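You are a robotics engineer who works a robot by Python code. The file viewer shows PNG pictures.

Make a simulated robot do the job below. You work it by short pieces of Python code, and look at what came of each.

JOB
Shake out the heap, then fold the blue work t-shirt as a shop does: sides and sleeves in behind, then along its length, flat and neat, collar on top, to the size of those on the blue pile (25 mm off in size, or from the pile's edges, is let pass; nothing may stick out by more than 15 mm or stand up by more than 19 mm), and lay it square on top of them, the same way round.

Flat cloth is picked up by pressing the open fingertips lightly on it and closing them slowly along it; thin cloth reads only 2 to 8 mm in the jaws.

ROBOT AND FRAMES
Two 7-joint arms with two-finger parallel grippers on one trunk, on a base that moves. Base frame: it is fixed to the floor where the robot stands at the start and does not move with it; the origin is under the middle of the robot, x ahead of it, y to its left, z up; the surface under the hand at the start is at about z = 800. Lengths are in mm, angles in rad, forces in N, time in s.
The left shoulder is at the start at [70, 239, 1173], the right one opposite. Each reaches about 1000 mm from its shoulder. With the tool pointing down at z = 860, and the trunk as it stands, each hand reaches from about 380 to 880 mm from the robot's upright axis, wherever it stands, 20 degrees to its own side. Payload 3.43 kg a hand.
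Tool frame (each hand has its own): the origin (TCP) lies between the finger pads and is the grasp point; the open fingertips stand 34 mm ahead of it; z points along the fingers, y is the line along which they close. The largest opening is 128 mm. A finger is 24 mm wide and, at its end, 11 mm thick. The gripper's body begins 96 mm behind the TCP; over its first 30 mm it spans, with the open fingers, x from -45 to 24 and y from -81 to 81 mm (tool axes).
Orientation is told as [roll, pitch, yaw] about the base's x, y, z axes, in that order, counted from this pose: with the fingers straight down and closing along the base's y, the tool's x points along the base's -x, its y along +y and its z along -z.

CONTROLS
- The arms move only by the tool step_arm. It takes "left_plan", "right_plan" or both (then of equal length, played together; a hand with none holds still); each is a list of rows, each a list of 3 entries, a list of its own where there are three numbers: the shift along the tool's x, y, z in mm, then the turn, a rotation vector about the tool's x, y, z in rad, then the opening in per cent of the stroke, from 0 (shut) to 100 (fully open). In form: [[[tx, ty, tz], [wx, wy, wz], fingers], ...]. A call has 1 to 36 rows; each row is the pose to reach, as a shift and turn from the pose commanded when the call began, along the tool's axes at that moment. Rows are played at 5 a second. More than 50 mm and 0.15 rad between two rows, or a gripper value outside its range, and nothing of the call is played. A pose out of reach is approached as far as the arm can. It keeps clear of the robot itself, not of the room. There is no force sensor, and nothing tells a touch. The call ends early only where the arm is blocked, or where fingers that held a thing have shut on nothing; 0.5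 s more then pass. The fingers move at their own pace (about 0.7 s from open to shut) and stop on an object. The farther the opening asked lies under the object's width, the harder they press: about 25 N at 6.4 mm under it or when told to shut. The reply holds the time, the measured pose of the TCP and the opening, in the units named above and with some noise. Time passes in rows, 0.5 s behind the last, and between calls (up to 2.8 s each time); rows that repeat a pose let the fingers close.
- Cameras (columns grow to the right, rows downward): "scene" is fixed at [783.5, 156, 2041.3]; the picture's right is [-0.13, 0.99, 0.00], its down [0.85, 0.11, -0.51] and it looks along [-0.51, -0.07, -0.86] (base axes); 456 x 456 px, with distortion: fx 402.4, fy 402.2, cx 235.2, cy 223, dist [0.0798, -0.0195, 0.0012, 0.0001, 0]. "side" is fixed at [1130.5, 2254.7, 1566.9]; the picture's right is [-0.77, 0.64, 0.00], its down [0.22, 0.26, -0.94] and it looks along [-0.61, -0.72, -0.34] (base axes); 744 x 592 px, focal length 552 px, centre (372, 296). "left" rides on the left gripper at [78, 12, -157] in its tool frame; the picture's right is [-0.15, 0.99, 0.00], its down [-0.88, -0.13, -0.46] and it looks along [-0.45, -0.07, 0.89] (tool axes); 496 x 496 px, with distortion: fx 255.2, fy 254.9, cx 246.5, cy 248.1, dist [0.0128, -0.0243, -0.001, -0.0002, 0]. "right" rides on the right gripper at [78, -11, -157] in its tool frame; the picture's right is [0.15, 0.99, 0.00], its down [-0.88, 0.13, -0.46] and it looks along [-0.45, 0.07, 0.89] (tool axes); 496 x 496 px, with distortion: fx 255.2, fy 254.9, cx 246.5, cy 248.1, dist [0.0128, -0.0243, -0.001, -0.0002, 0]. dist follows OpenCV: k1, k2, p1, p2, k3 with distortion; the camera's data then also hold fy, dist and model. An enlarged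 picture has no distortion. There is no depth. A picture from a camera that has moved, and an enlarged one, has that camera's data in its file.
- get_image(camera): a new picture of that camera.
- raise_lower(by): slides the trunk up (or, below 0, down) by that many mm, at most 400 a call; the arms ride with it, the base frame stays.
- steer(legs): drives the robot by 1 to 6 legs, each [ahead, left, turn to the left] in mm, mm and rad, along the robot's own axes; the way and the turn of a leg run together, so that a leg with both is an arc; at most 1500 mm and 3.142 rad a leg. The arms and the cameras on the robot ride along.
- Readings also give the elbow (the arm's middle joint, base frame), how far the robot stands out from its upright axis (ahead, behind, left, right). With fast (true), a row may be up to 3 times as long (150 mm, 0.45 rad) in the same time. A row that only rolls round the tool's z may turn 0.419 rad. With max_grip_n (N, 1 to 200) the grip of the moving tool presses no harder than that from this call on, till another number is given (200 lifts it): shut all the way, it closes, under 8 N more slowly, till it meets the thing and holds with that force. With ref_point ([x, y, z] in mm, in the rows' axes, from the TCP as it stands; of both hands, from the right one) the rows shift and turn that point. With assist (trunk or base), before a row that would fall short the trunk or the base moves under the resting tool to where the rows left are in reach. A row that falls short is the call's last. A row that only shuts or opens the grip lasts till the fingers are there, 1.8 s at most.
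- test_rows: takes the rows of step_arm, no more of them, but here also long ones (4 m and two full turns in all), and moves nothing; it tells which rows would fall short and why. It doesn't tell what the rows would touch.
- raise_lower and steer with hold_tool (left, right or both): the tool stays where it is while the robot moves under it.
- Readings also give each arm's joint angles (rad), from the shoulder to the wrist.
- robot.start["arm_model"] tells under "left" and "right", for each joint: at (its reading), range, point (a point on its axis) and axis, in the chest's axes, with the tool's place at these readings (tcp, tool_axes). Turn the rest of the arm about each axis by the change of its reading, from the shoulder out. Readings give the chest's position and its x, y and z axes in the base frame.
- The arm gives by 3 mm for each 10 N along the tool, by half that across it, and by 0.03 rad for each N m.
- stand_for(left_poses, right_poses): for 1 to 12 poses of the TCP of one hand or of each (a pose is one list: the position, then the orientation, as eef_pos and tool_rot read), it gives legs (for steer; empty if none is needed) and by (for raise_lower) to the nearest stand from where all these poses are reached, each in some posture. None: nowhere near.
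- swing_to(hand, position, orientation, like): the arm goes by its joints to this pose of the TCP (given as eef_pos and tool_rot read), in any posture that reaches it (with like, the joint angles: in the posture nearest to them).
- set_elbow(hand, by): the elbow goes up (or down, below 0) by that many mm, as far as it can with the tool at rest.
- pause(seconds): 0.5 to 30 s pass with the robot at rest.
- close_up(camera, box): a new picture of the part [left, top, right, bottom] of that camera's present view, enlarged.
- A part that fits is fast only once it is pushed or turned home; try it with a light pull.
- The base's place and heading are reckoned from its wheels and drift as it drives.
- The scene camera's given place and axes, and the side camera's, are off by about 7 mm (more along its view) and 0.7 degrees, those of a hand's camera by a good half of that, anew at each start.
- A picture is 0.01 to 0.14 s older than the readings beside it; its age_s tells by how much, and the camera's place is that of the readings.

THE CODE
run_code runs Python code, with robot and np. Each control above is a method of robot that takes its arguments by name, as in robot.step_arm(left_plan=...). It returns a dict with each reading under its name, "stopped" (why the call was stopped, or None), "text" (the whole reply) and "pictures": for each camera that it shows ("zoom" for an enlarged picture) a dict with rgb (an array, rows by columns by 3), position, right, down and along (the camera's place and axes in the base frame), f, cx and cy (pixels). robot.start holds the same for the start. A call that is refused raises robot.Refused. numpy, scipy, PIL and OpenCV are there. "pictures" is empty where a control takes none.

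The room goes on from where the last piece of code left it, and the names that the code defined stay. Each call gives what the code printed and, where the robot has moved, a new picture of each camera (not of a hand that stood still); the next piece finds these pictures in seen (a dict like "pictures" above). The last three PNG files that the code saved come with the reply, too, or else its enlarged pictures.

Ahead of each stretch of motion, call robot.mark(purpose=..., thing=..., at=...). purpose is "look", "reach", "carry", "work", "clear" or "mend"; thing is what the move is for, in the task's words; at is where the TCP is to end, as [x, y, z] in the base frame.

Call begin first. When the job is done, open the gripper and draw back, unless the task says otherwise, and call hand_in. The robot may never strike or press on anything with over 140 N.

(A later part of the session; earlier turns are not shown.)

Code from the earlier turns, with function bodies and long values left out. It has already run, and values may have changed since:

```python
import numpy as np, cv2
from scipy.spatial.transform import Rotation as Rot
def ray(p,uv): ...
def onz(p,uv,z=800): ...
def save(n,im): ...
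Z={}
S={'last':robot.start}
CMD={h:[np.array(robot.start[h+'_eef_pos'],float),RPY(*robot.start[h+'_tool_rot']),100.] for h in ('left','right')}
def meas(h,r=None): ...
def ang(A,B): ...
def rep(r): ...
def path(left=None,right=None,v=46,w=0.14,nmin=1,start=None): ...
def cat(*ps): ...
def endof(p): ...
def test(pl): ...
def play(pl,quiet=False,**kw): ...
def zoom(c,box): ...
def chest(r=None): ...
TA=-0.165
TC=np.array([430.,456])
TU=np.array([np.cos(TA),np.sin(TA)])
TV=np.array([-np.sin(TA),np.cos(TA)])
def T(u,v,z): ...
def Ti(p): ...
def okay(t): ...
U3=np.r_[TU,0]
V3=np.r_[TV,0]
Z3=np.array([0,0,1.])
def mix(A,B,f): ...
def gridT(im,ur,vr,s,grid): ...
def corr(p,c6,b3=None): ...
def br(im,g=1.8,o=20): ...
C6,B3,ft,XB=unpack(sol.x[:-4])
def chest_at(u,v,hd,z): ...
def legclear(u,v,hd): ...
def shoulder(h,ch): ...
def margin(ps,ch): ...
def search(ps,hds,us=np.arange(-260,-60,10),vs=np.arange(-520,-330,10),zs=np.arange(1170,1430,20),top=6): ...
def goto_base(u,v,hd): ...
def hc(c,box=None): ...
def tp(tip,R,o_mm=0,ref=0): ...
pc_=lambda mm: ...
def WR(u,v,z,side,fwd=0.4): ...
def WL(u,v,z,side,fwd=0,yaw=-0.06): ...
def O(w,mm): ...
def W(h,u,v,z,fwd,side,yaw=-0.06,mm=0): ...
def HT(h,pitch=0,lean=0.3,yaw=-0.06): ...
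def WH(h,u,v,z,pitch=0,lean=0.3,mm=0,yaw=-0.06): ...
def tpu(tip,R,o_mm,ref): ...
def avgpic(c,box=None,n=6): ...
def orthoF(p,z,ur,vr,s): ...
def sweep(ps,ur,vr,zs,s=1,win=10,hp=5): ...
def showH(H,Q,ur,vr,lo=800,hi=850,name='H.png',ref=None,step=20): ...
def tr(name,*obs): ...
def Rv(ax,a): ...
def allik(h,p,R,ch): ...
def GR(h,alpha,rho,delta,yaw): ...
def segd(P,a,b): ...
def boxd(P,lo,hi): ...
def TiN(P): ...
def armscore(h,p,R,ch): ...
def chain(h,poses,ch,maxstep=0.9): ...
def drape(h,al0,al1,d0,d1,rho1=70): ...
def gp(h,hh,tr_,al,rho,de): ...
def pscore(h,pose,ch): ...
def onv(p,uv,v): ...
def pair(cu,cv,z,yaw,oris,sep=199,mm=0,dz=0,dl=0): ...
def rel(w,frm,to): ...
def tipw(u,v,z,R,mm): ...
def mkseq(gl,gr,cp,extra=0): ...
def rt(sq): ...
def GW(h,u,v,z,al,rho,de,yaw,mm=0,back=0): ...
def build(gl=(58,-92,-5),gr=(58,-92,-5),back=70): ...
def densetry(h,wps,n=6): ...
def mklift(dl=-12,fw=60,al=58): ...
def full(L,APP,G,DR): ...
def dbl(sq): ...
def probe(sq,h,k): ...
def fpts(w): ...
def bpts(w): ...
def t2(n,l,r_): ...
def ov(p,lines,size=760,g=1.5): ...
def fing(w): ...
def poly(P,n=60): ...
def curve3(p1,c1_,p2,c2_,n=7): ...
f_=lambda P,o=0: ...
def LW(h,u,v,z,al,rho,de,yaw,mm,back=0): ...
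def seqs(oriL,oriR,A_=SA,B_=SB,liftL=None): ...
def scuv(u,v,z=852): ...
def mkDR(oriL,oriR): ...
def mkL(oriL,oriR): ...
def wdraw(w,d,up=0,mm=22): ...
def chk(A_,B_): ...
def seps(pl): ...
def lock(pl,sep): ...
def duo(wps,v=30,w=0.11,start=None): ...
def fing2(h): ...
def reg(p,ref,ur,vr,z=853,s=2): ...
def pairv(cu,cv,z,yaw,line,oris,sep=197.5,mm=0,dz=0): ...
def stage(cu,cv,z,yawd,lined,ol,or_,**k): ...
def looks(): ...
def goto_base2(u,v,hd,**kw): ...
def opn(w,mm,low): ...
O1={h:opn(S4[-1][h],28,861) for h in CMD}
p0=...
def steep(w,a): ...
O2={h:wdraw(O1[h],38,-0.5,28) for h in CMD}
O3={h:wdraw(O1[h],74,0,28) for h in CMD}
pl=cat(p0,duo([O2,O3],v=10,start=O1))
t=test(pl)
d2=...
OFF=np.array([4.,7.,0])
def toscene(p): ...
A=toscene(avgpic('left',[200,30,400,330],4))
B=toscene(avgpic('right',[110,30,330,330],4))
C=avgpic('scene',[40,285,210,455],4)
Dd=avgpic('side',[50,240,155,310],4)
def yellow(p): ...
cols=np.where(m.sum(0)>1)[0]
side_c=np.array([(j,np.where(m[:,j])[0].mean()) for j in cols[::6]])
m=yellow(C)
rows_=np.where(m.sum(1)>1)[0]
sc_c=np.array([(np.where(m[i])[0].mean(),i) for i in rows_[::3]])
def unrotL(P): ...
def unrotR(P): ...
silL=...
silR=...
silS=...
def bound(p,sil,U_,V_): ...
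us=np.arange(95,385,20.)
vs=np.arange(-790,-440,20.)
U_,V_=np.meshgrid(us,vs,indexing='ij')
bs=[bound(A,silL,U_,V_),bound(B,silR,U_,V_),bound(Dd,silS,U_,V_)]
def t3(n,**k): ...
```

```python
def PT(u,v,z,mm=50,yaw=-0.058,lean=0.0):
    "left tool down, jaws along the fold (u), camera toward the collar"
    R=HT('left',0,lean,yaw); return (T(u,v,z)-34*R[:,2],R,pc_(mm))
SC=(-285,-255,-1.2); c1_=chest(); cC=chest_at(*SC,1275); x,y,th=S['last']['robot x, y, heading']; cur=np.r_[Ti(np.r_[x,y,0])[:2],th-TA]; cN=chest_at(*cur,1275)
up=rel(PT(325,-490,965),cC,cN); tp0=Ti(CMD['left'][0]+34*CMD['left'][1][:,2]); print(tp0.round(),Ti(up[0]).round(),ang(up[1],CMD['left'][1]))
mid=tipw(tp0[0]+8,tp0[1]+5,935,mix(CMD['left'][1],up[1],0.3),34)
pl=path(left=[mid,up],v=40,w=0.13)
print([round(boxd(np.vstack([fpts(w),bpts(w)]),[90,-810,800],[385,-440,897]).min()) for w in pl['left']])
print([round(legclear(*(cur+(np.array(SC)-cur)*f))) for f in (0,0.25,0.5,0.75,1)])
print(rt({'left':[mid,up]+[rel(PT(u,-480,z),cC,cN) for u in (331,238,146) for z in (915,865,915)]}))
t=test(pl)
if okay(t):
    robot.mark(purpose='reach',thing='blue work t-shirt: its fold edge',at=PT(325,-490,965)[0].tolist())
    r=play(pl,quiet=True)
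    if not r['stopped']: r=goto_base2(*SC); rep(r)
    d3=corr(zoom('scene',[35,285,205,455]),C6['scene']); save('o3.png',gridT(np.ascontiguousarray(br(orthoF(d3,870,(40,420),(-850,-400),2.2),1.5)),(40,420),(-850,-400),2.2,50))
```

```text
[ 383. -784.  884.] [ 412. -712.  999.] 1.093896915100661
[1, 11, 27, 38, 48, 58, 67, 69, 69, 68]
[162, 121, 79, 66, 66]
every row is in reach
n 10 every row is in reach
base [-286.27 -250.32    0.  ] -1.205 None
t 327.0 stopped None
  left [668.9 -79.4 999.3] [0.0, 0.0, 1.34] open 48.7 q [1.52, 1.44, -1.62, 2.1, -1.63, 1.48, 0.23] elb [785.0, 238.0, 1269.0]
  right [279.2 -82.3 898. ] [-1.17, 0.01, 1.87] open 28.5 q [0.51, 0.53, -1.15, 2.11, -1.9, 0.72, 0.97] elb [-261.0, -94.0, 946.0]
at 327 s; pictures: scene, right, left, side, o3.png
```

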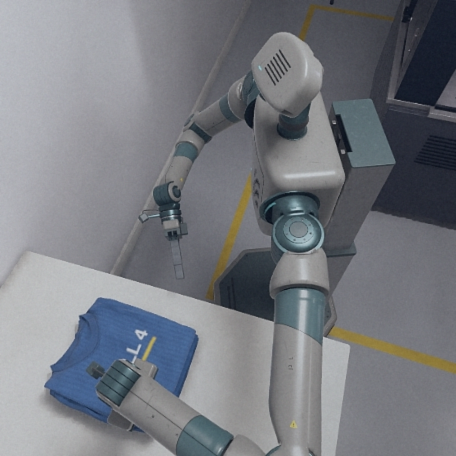

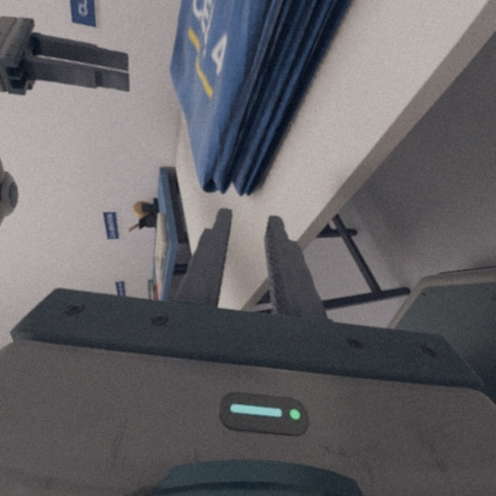

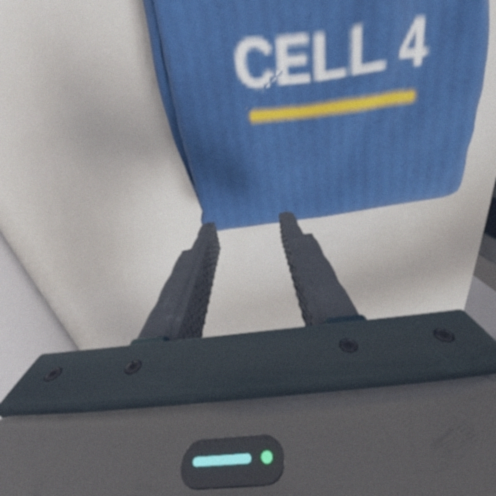

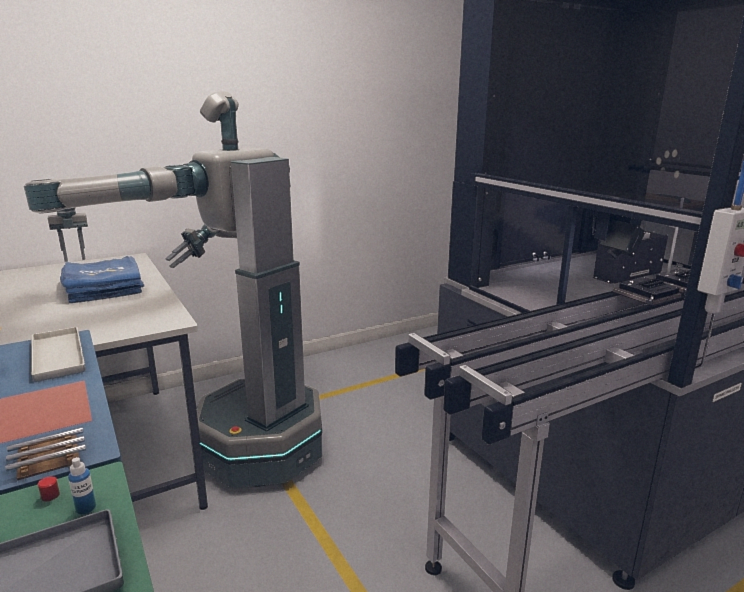

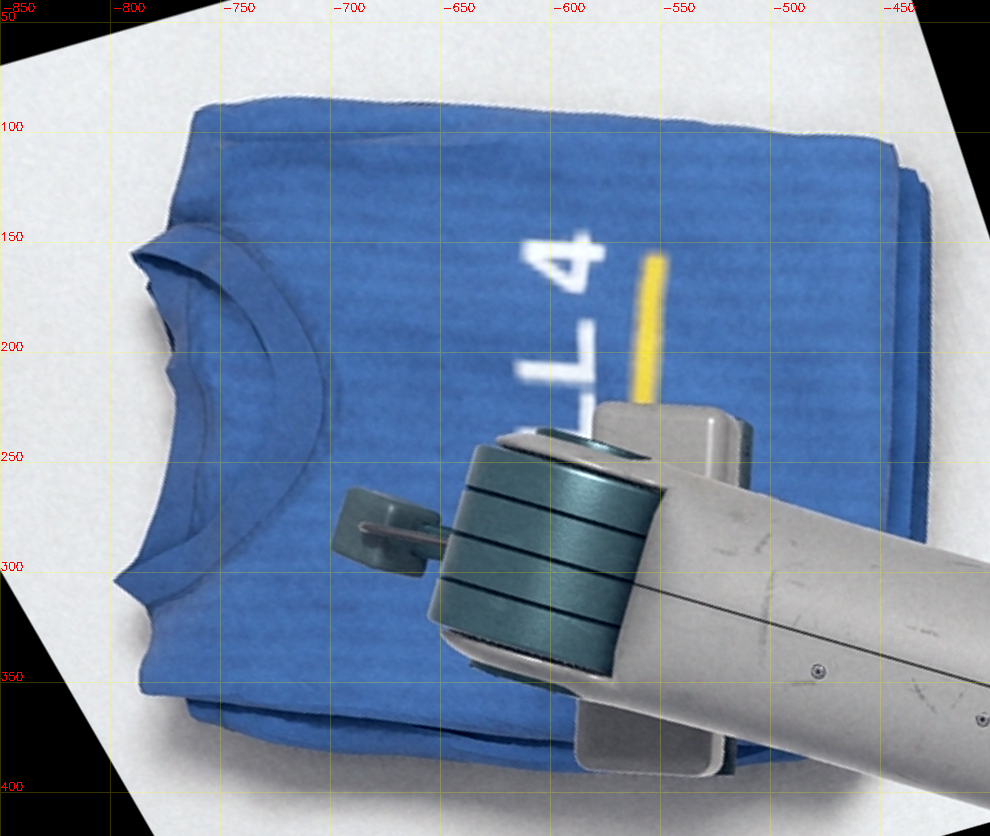

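```python
A=avgpic('left',[120,0,496,300],4); B=avgpic('right',[120,0,370,250],4); C=avgpic('scene',[40,285,210,455],3); Dd=avgpic('side',[50,215,155,310],3)
ur=(60,420); vr=(-720,-410)
save('o4.png',np.hstack([gridT(np.ascontiguousarray(br(orthoF(p,875,ur,vr,2.2),1.5)),ur,vr,2.2,25) for p in (A,C)]))
save('b_r.png',cv2.resize(np.rot90(br(B['rgb'],2.4),-1),(1100,1100),interpolation=cv2.INTER_CUBIC)[:850])
a5=avgpic('left',[125,0,235,230],4); save('b_l.png',cv2.resize(br(a5['rgb'],2.0),(1000,1000),interpolation=cv2.INTER_CUBIC))
for z in (868,874,880): print(z,reg(A,C,(140,215),(-625,-540),z=z))
```

```text
868 (np.float64(8.0), np.float64(1.0), 0.97)
874 (np.float64(6.5), np.float64(2.5), 0.99)
880 (np.float64(5.0), np.float64(4.5), 0.99)
at 327 s; pictures: o4.png, b_r.png, b_l.png
```

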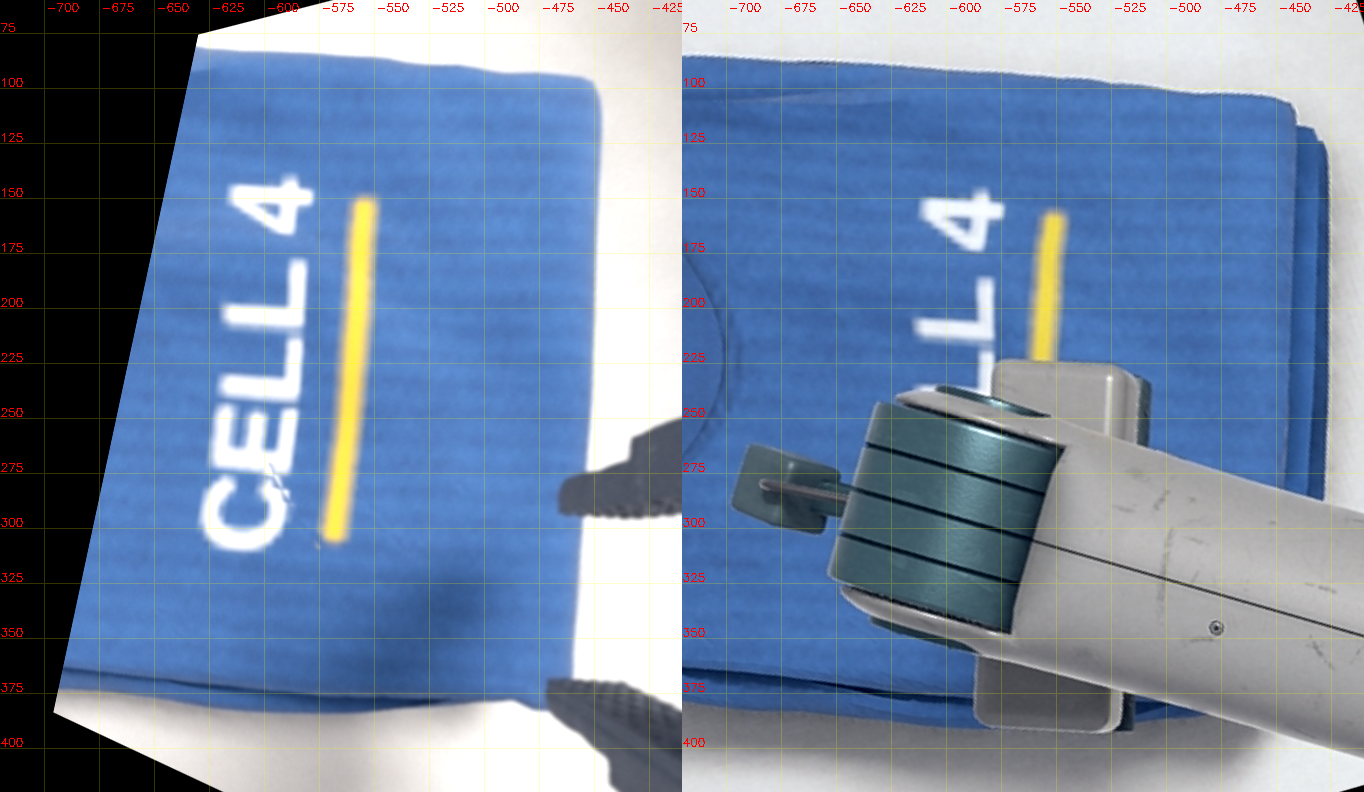

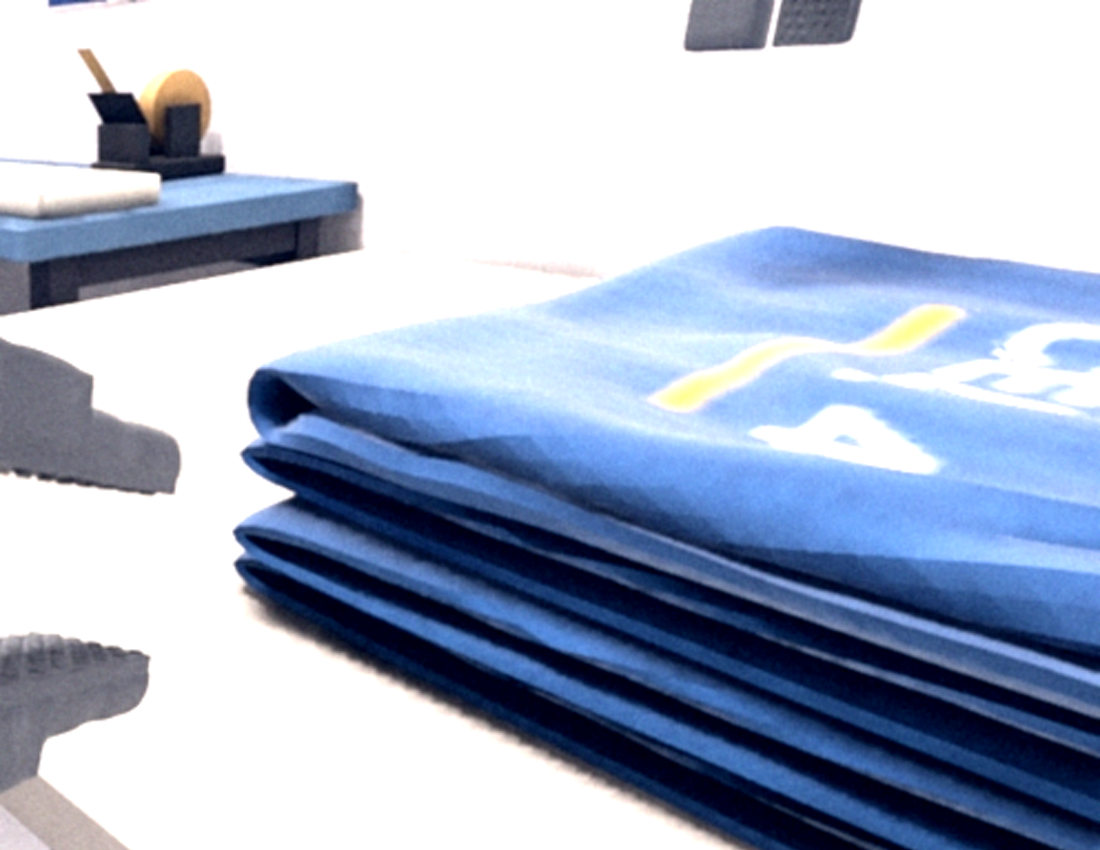

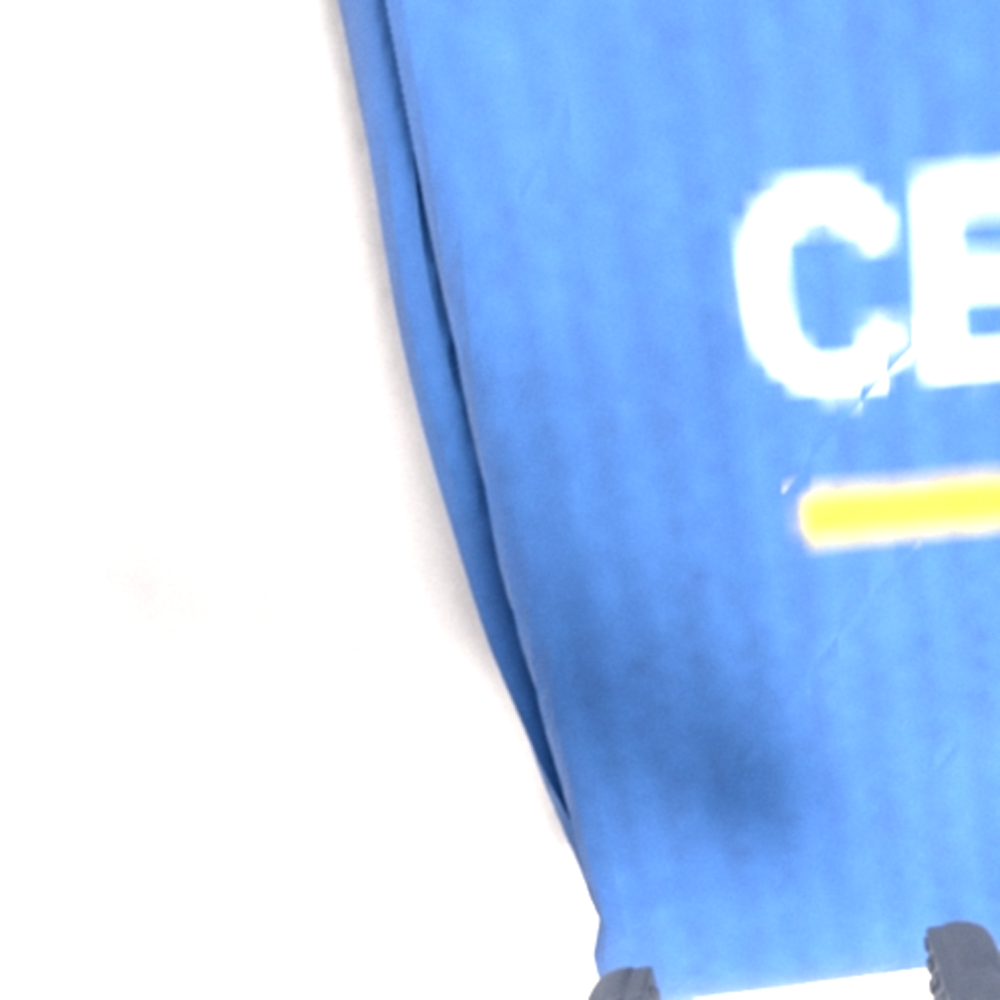

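```python
def bluemask(im): return (im[...,2]-im[...,0])/(im.sum(-1)+30)>0.10
def edges(p,z,vs,ur=(50,430)):
    im=orthoF(p,z,ur,(-830,-420),3); m=bluemask(cv2.GaussianBlur(im,(0,0),1.5)); out=[]
    for v in vs:
        w=np.where(m[:,int((v+830)*3)])[0]; out.append((ur[0]+w.min()/3,ur[0]+w.max()/3) if len(w) else (np.nan,np.nan))
    return np.array(out)
vs=np.arange(-750,-455,25.)
print('v      ',vs)
for nm,p,z in [('pile scene z843',Z['pile_sc'],843),('now scene z872',C,872),('now scene z864',C,864),('prev scene z864',d2,864),('left z872',A,872),('left z864',A,864)]:
    e=edges(dict(p,rgb=p['rgb'].astype(np.float32)),z,vs); print(nm); print('  near ',e[:,0].round()); print('  far  ',e[:,1].round())
def unR(P):
    P=np.array(P,float)*496/1100; return np.c_[P[:,1],495-P[:,0]]
print('right cam',Ti(B['position']).round(),'left cam',Ti(A['position']).round())
for nm,P,zs in [('top under',[(330,412),(440,445),(600,505),(720,552),(900,605),(1100,650)],(862,866,870)),('lower mid',[(275,435),(480,492),(700,568),(900,635),(1100,700)],(858,861,864)),('pile top upper',[(250,452),(400,505),(600,565),(900,680),(1100,765)],(840,845,850))]:
    for z in zs: print(nm,z,TiN(onz(B,unR(P),z))[:,:2].round().tolist())
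b6=avgpic('right',[190,0,350,200],5); save('b_r.png',cv2.resize(np.rot90(br(b6['rgb'],2.6,8),-1),(1300,1300),interpolation=cv2.INTER_CUBIC)[100:1200])
```

```text
v       [-750. -725. -700. -675. -650. -625. -600. -575. -550. -525. -500. -475.]
pile scene z843
  near  [ 89.  89.  91.  92.  94.  96.  99.  99. 100.  99.  98.  98.]
  far   [371. 372. 373. 374. 374. 374. 374. 374. 376. 377. 378. 380.]
now scene z872
  near  [ 88.  85.  86.  88.  88.  89.  92.  93.  95.  98. 101. 102.]
  far   [369. 377. 381. 383. 385. 388. 390. 344. 154. 225. 386. 274.]
now scene z864
  near  [ 86.  83.  84.  86.  86.  88.  90.  91.  93.  96.  99. 100.]
  far   [370. 378. 382. 383. 385. 388. 391. 344. 222. 224. 386. 273.]
prev scene z864
  near  [ 86.  83.  84.  nan 377.  56.  64.  72.  79.  96.  99. 100.]
  far   [246. 171.  91.  nan 385. 388. 391. 391. 391. 389. 386. 384.]
left z872
  near  [ nan  nan  nan 276. 160.  81.  82.  83.  85.  88.  90.  92.]
  far   [ nan  nan  nan 374. 377. 381. 384. 384. 383. 381. 378. 382.]
left z864
  near  [ nan  nan  nan 261. 145.  75.  76.  77.  78.  82.  83.  85.]
  far   [ nan  nan  nan 376. 379. 384. 386. 386. 385. 383. 380. 383.]
right cam [-152. -690.  972.] left cam [ 309. -569. 1152.]
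top under 862 [[136.0, -458.0], [133.0, -503.0], [121.0, -558.0], [113.0, -591.0], [113.0, -626.0], [119.0, -656.0]]
top under 866 [[125.0, -467.0], [122.0, -509.0], [111.0, -563.0], [104.0, -594.0], [103.0, -628.0], [109.0, -657.0]]
top under 870 [[115.0, -475.0], [112.0, -516.0], [101.0, -568.0], [94.0, -598.0], [94.0, -631.0], [99.0, -658.0]]
lower mid 858 [[113.0, -455.0], [117.0, -527.0], [111.0, -588.0], [108.0, -629.0], [106.0, -660.0]]
lower mid 861 [[106.0, -461.0], [109.0, -532.0], [104.0, -591.0], [101.0, -630.0], [99.0, -661.0]]
lower mid 864 [[99.0, -467.0], [102.0, -536.0], [97.0, -594.0], [94.0, -632.0], [93.0, -662.0]]
pile top upper 840 [[134.0, -425.0], [131.0, -492.0], [134.0, -555.0], [125.0, -627.0], [118.0, -662.0]]
pile top upper 845 [[123.0, -435.0], [120.0, -500.0], [123.0, -560.0], [115.0, -630.0], [107.0, -663.0]]
pile top upper 850 [[112.0, -445.0], [109.0, -507.0], [112.0, -565.0], [104.0, -632.0], [97.0, -664.0]]
at 327 s; pictures: b_r.png
```

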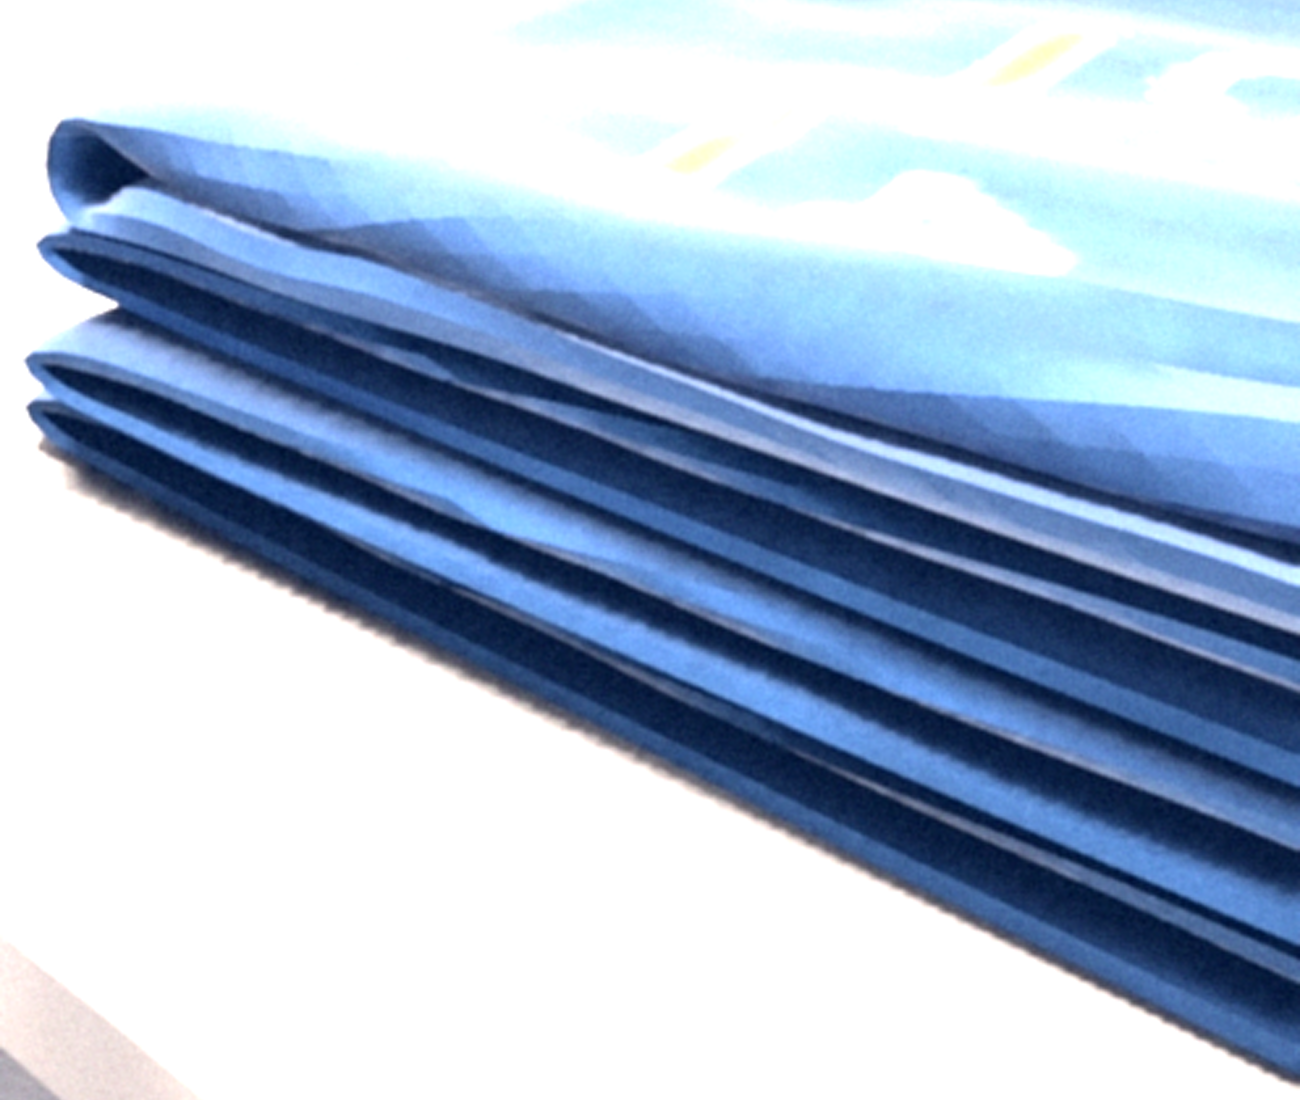

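```python
Z['d_before']=avgpic('side',[50,240,155,310],3); Z['r_before']=avgpic('right',[120,0,370,250],3)
robot.mark(purpose='work',thing='blue work t-shirt: pat the fold edge flat',at=PT(331,-478,868)[0].tolist())
p1=path(left=[PT(331,-478,903)],v=30); p2=path(left=[PT(331,-478,868)],v=9,start=endof(p1))
pl=cat(p1,p2); t=test(pl)
def look2(n='b'):
    Dd=avgpic('side',[50,240,155,310],2); B=avgpic('right',[120,0,370,250],2)
    save(n+'_side.png',cv2.resize(br(Dd['rgb'],1.9),None,fx=1.4,fy=1.4,interpolation=cv2.INTER_CUBIC)[150:780]); save(n+'_r.png',cv2.resize(np.rot90(br(B['rgb'],1.8),-1),(1100,1100),interpolation=cv2.INTER_CUBIC)[:850]); return Dd,B
if okay(t):
    r=play(pl); print((meas('left')[0]-CMD['left'][0]).round(1)); Dd,B=look2()
```

```text
n 8 every row is in reach
t 328.9 stopped None
  left [677.7 -71.3 903.4] [0.0, 0.0, 1.34] open 48.7 q [1.33, 1.42, -1.7, 2.04, -1.77, 1.26, 0.21] elb [784.0, 233.1, 1249.0]
  right [279.  -83.3 897.5] [-1.17, 0.01, 1.87] open 28.5 q [0.51, 0.53, -1.15, 2.11, -1.9, 0.72, 0.97] elb [-262.0, -94.0, 946.0]
[-0.3 -1.4  1.4]
at 329 s; pictures: scene, left, side, b_side.png, b_r.png
```

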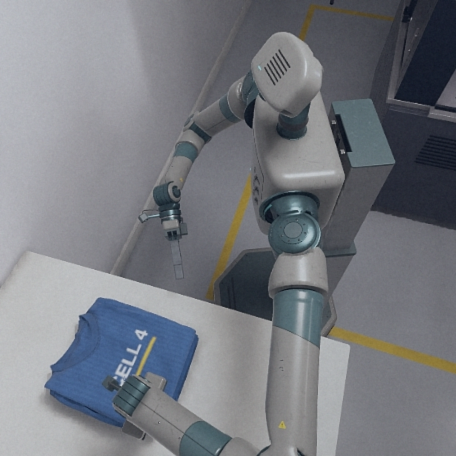

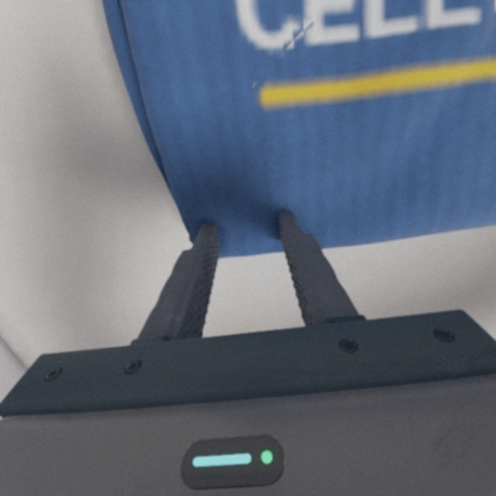

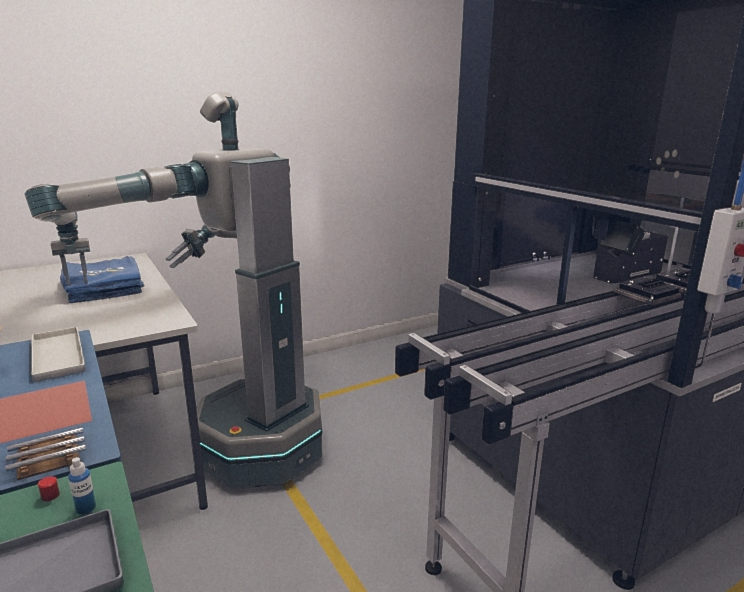

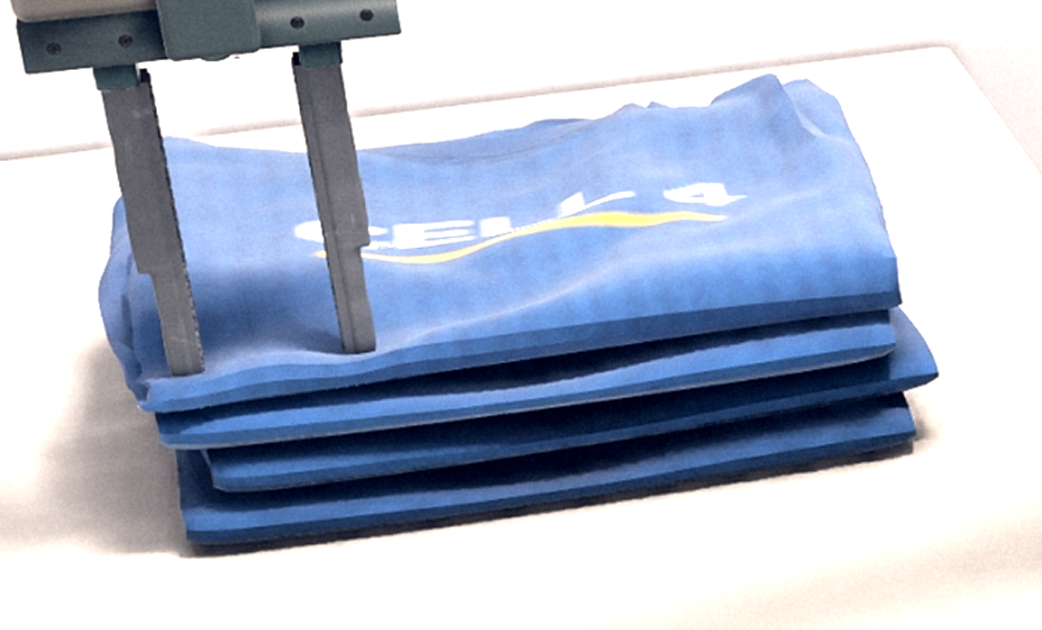

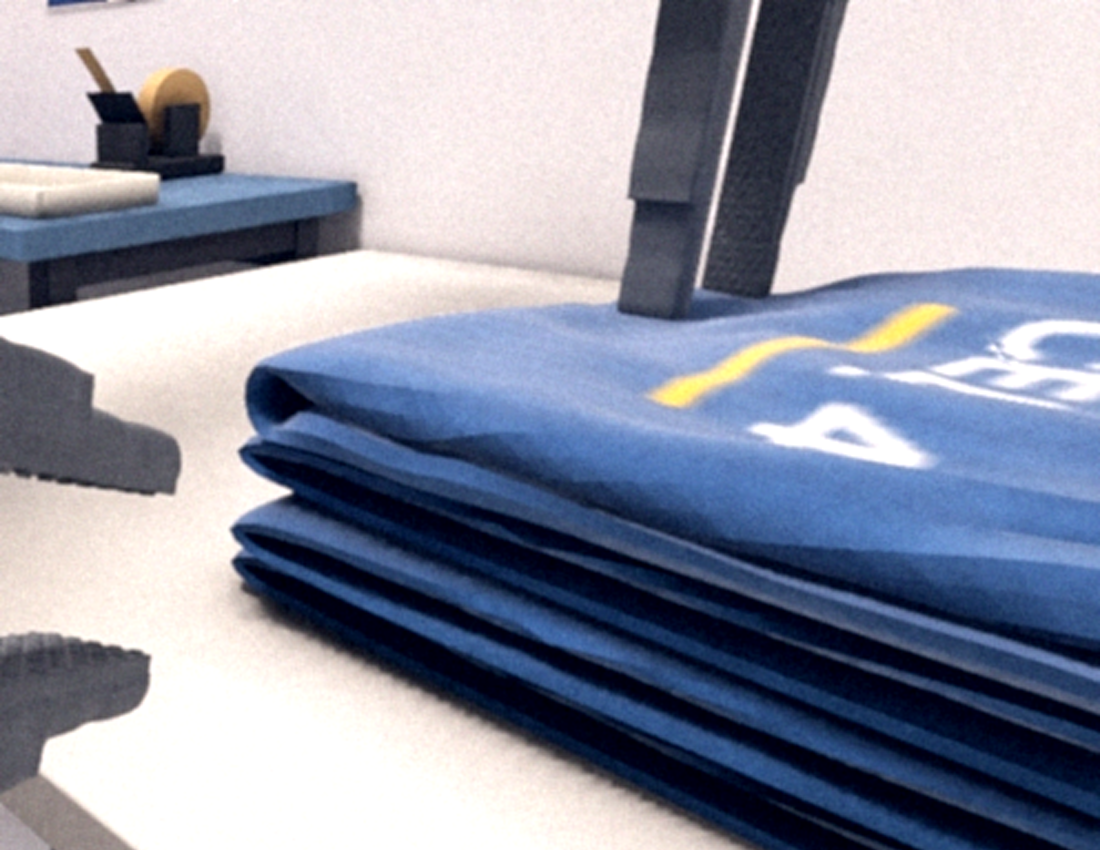

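```python
robot.mark(purpose='work',thing='blue work t-shirt: pat the fold edge flat',at=PT(190,-470,868)[0].tolist())
pl=path(left=[PT(331,-478,895),PT(315,-477,918),PT(205,-471,920),PT(190,-470,908)],v=28); t=test(pl)
if okay(t):
    r=play(pl); Dd,B=look2()
```

```text
n 9 every row is in reach
t 331.4 stopped None
  left [540.8 -39.4 942. ] [0.0, -0.0, 1.34] open 48.7 q [1.37, 1.32, -1.69, 2.42, -1.84, 1.4, 0.69] elb [781.0, 190.0, 1245.0]
  right [279.3 -83.4 897.5] [-1.17, 0.01, 1.87] open 28.5 q [0.51, 0.53, -1.15, 2.11, -1.9, 0.72, 0.97] elb [-261.0, -93.9, 946.0]
at 331 s; pictures: scene, left, side, b_side.png, b_r.png
```

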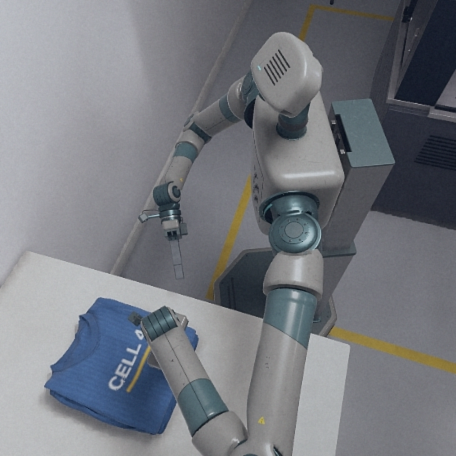

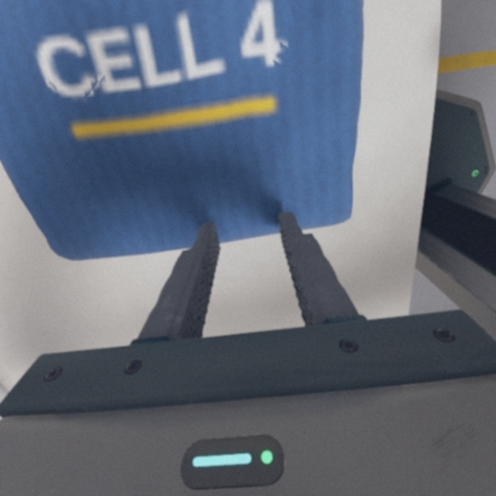

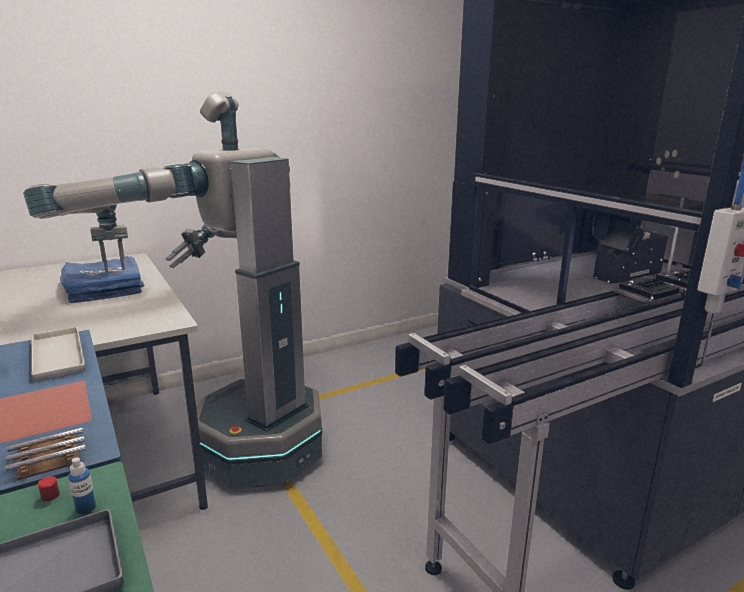

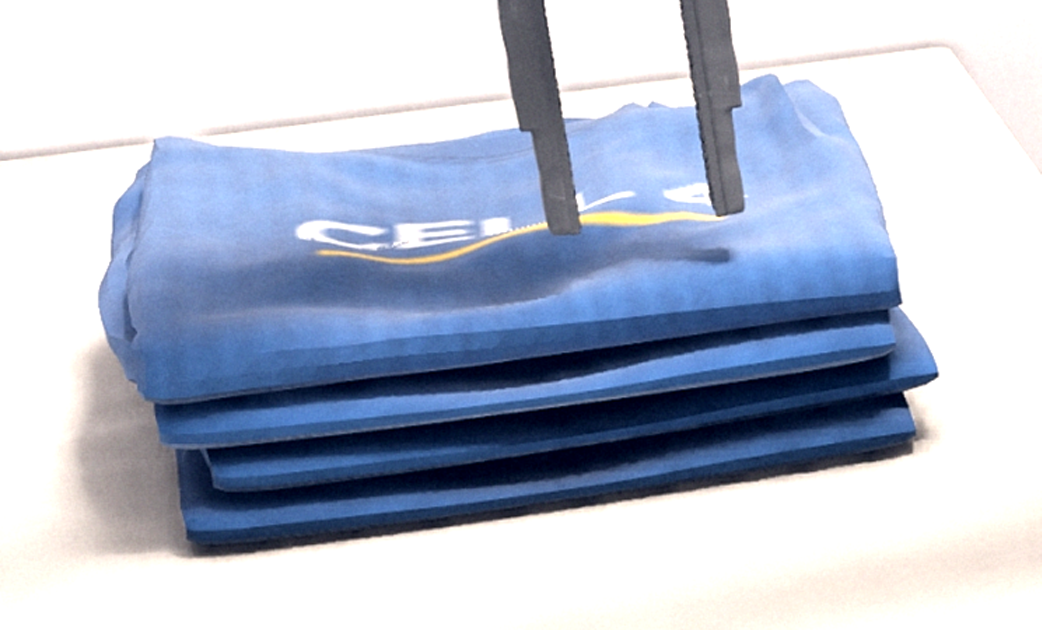

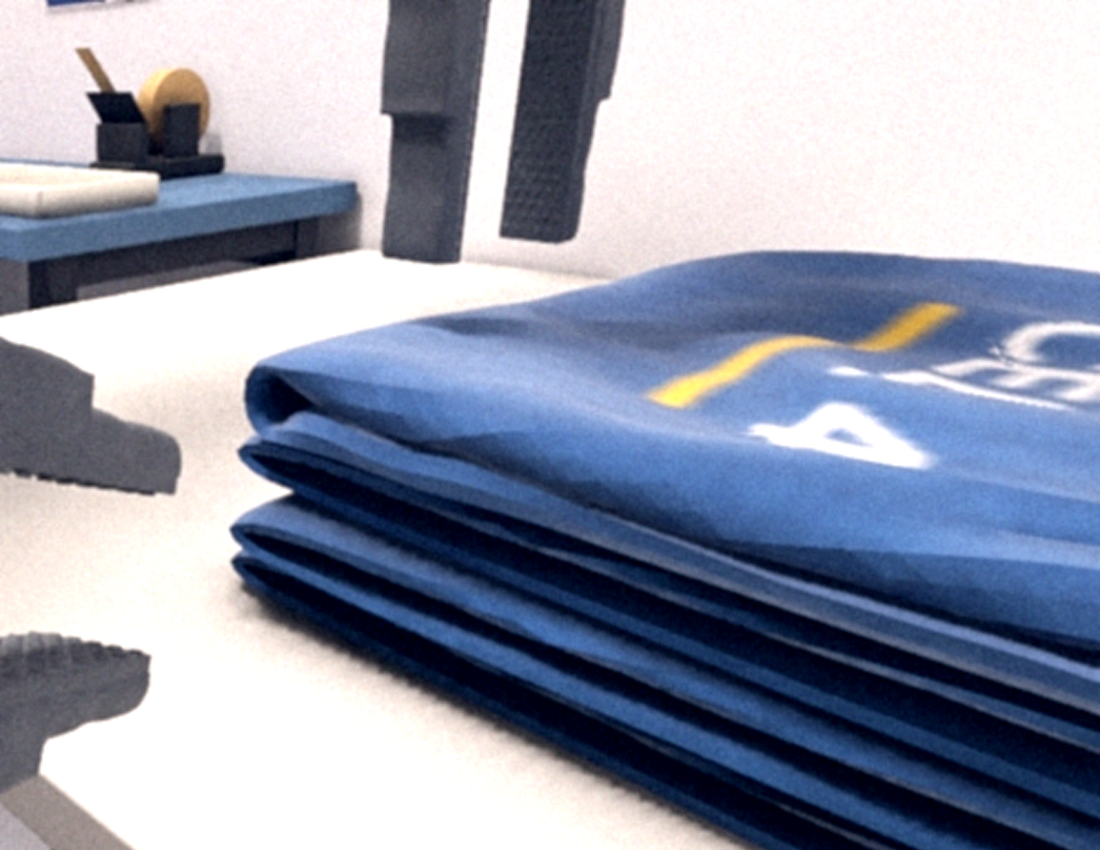

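```python
p2=path(left=[PT(185,-472,867)],v=10); p3=path(left=[PT(185,-472,893),PT(200,-476,922)],v=20,start=endof(p2))
pl=cat(p2,{'left':[p2['left'][-1]]*2},p3); t=test(pl)
if okay(t):
    r=play(pl); Dd,B=look2()
    d3=avgpic('scene',[35,285,205,455],2); save('o3.png',gridT(np.ascontiguousarray(br(orthoF(d3,870,(40,420),(-850,-400),2.2),1.5)),(40,420),(-850,-400),2.2,50))
```

```text
n 11 every row is in reach
t 334.0 stopped None
  left [548.8 -47.  955.7] [0.0, 0.0, 1.34] open 48.7 q [1.42, 1.33, -1.69, 2.4, -1.79, 1.42, 0.65] elb [782.0, 192.0, 1251.0]
  right [279.3 -83.2 897.6] [-1.17, 0.01, 1.87] open 28.5 q [0.51, 0.53, -1.15, 2.11, -1.9, 0.72, 0.97] elb [-261.0, -93.9, 946.0]
at 334 s; pictures: scene, left, side, b_side.png, b_r.png, o3.png
```

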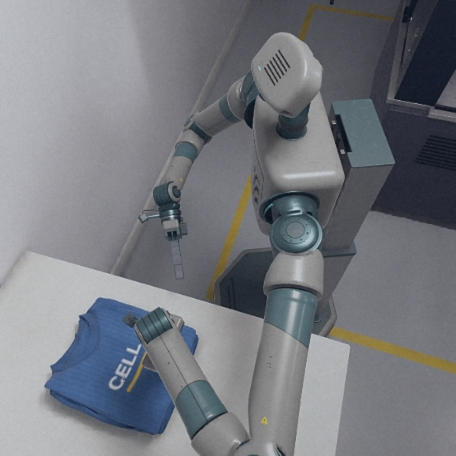

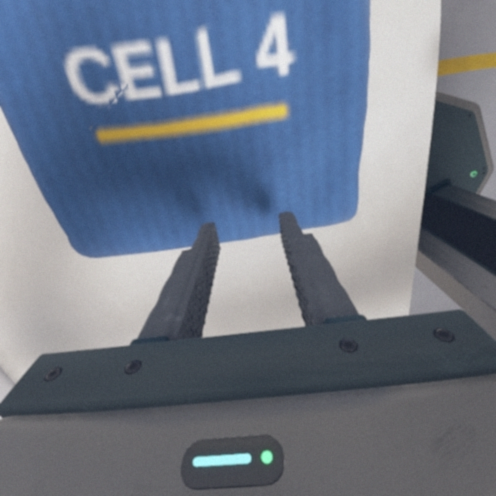

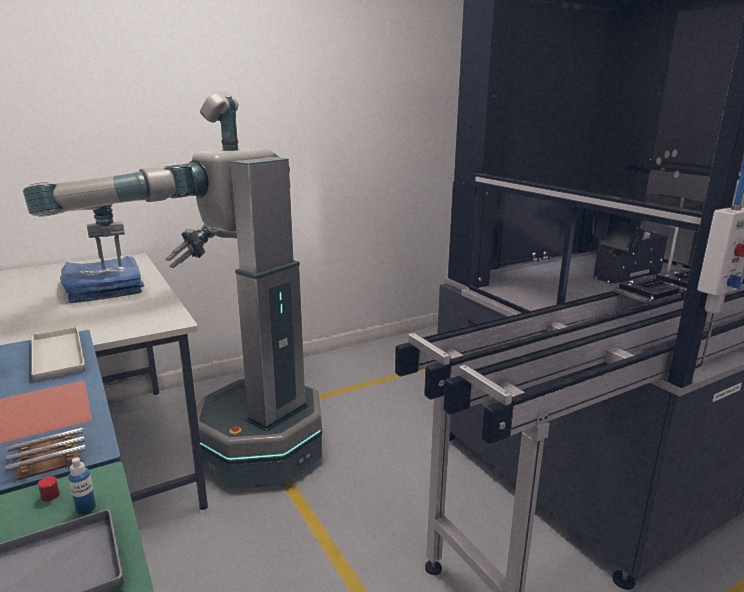

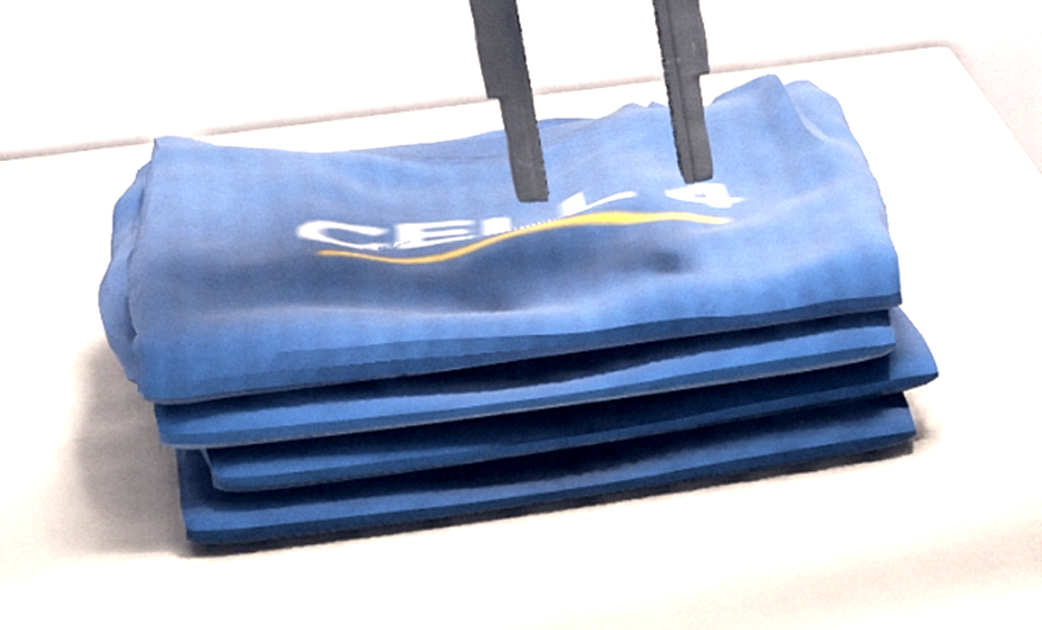

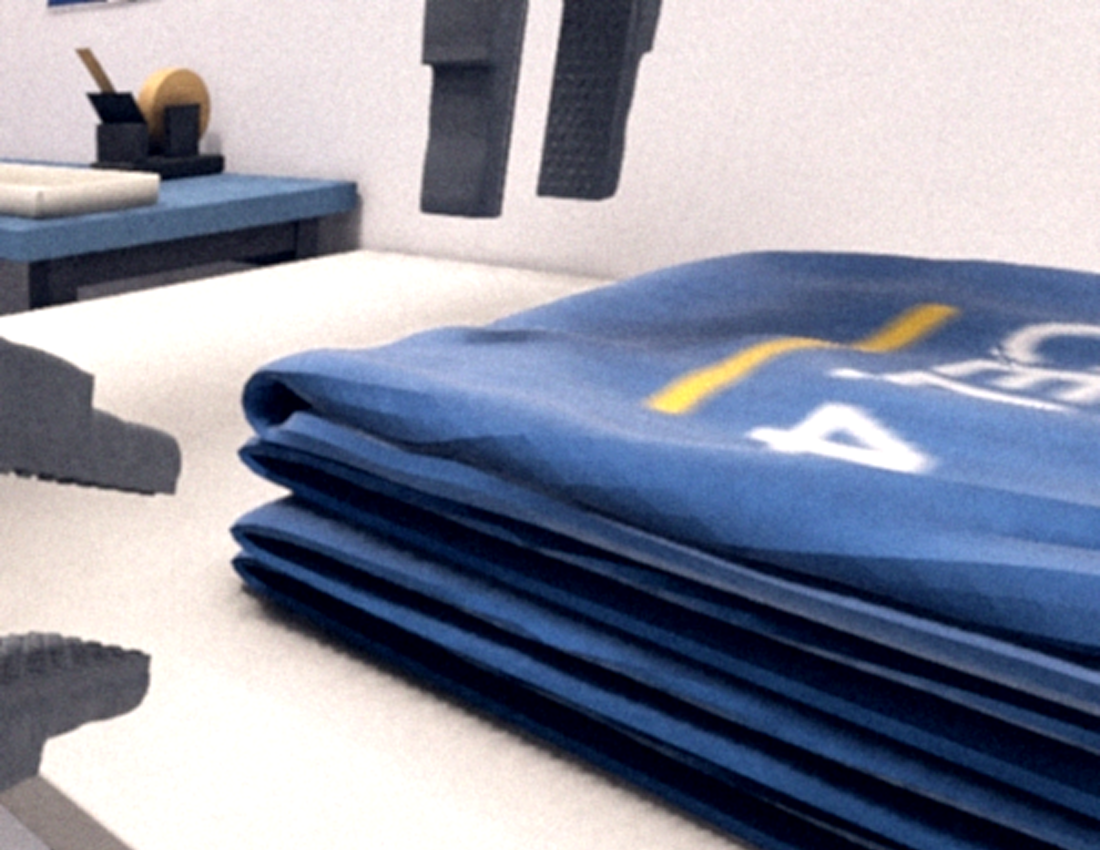

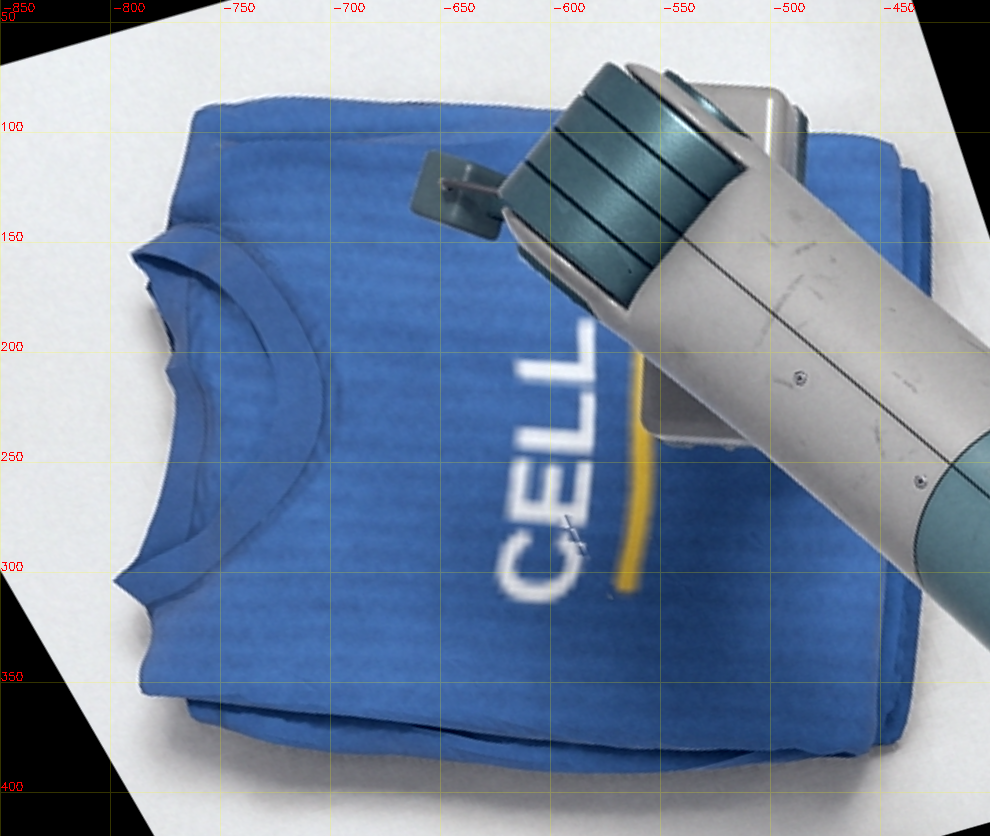

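```python
Dz=avgpic('side',[54,255,84,295],4); save('b_side.png',cv2.resize(br(Dz['rgb'],2.6,10),None,fx=1.5,fy=1.5,interpolation=cv2.INTER_CUBIC))
vv=np.array([-762,-730,-700,-650,-610,-580,-540,-500,-470.]); uu=np.array([366,378,382,385,390,391,390,386,384.]); ut=np.array([359,362,365,371,376,378,380,382,383.])
L_=[([T(u,v,z) for u,v in zip(uu,vv)],c_) for z,c_ in ((850,(255,0,0)),(860,(0,255,0)),(870,(255,255,0)))]+[([T(u,v,880) for u,v in zip(ut,vv)],(255,0,255))]
save('b_side2.png',ov(Dz,L_,1116,2.2))
print(Ti(C['position']).round())
```

```text
[ 399. -239. 2046.]
at 334 s; pictures: b_side.png, b_side2.png
```

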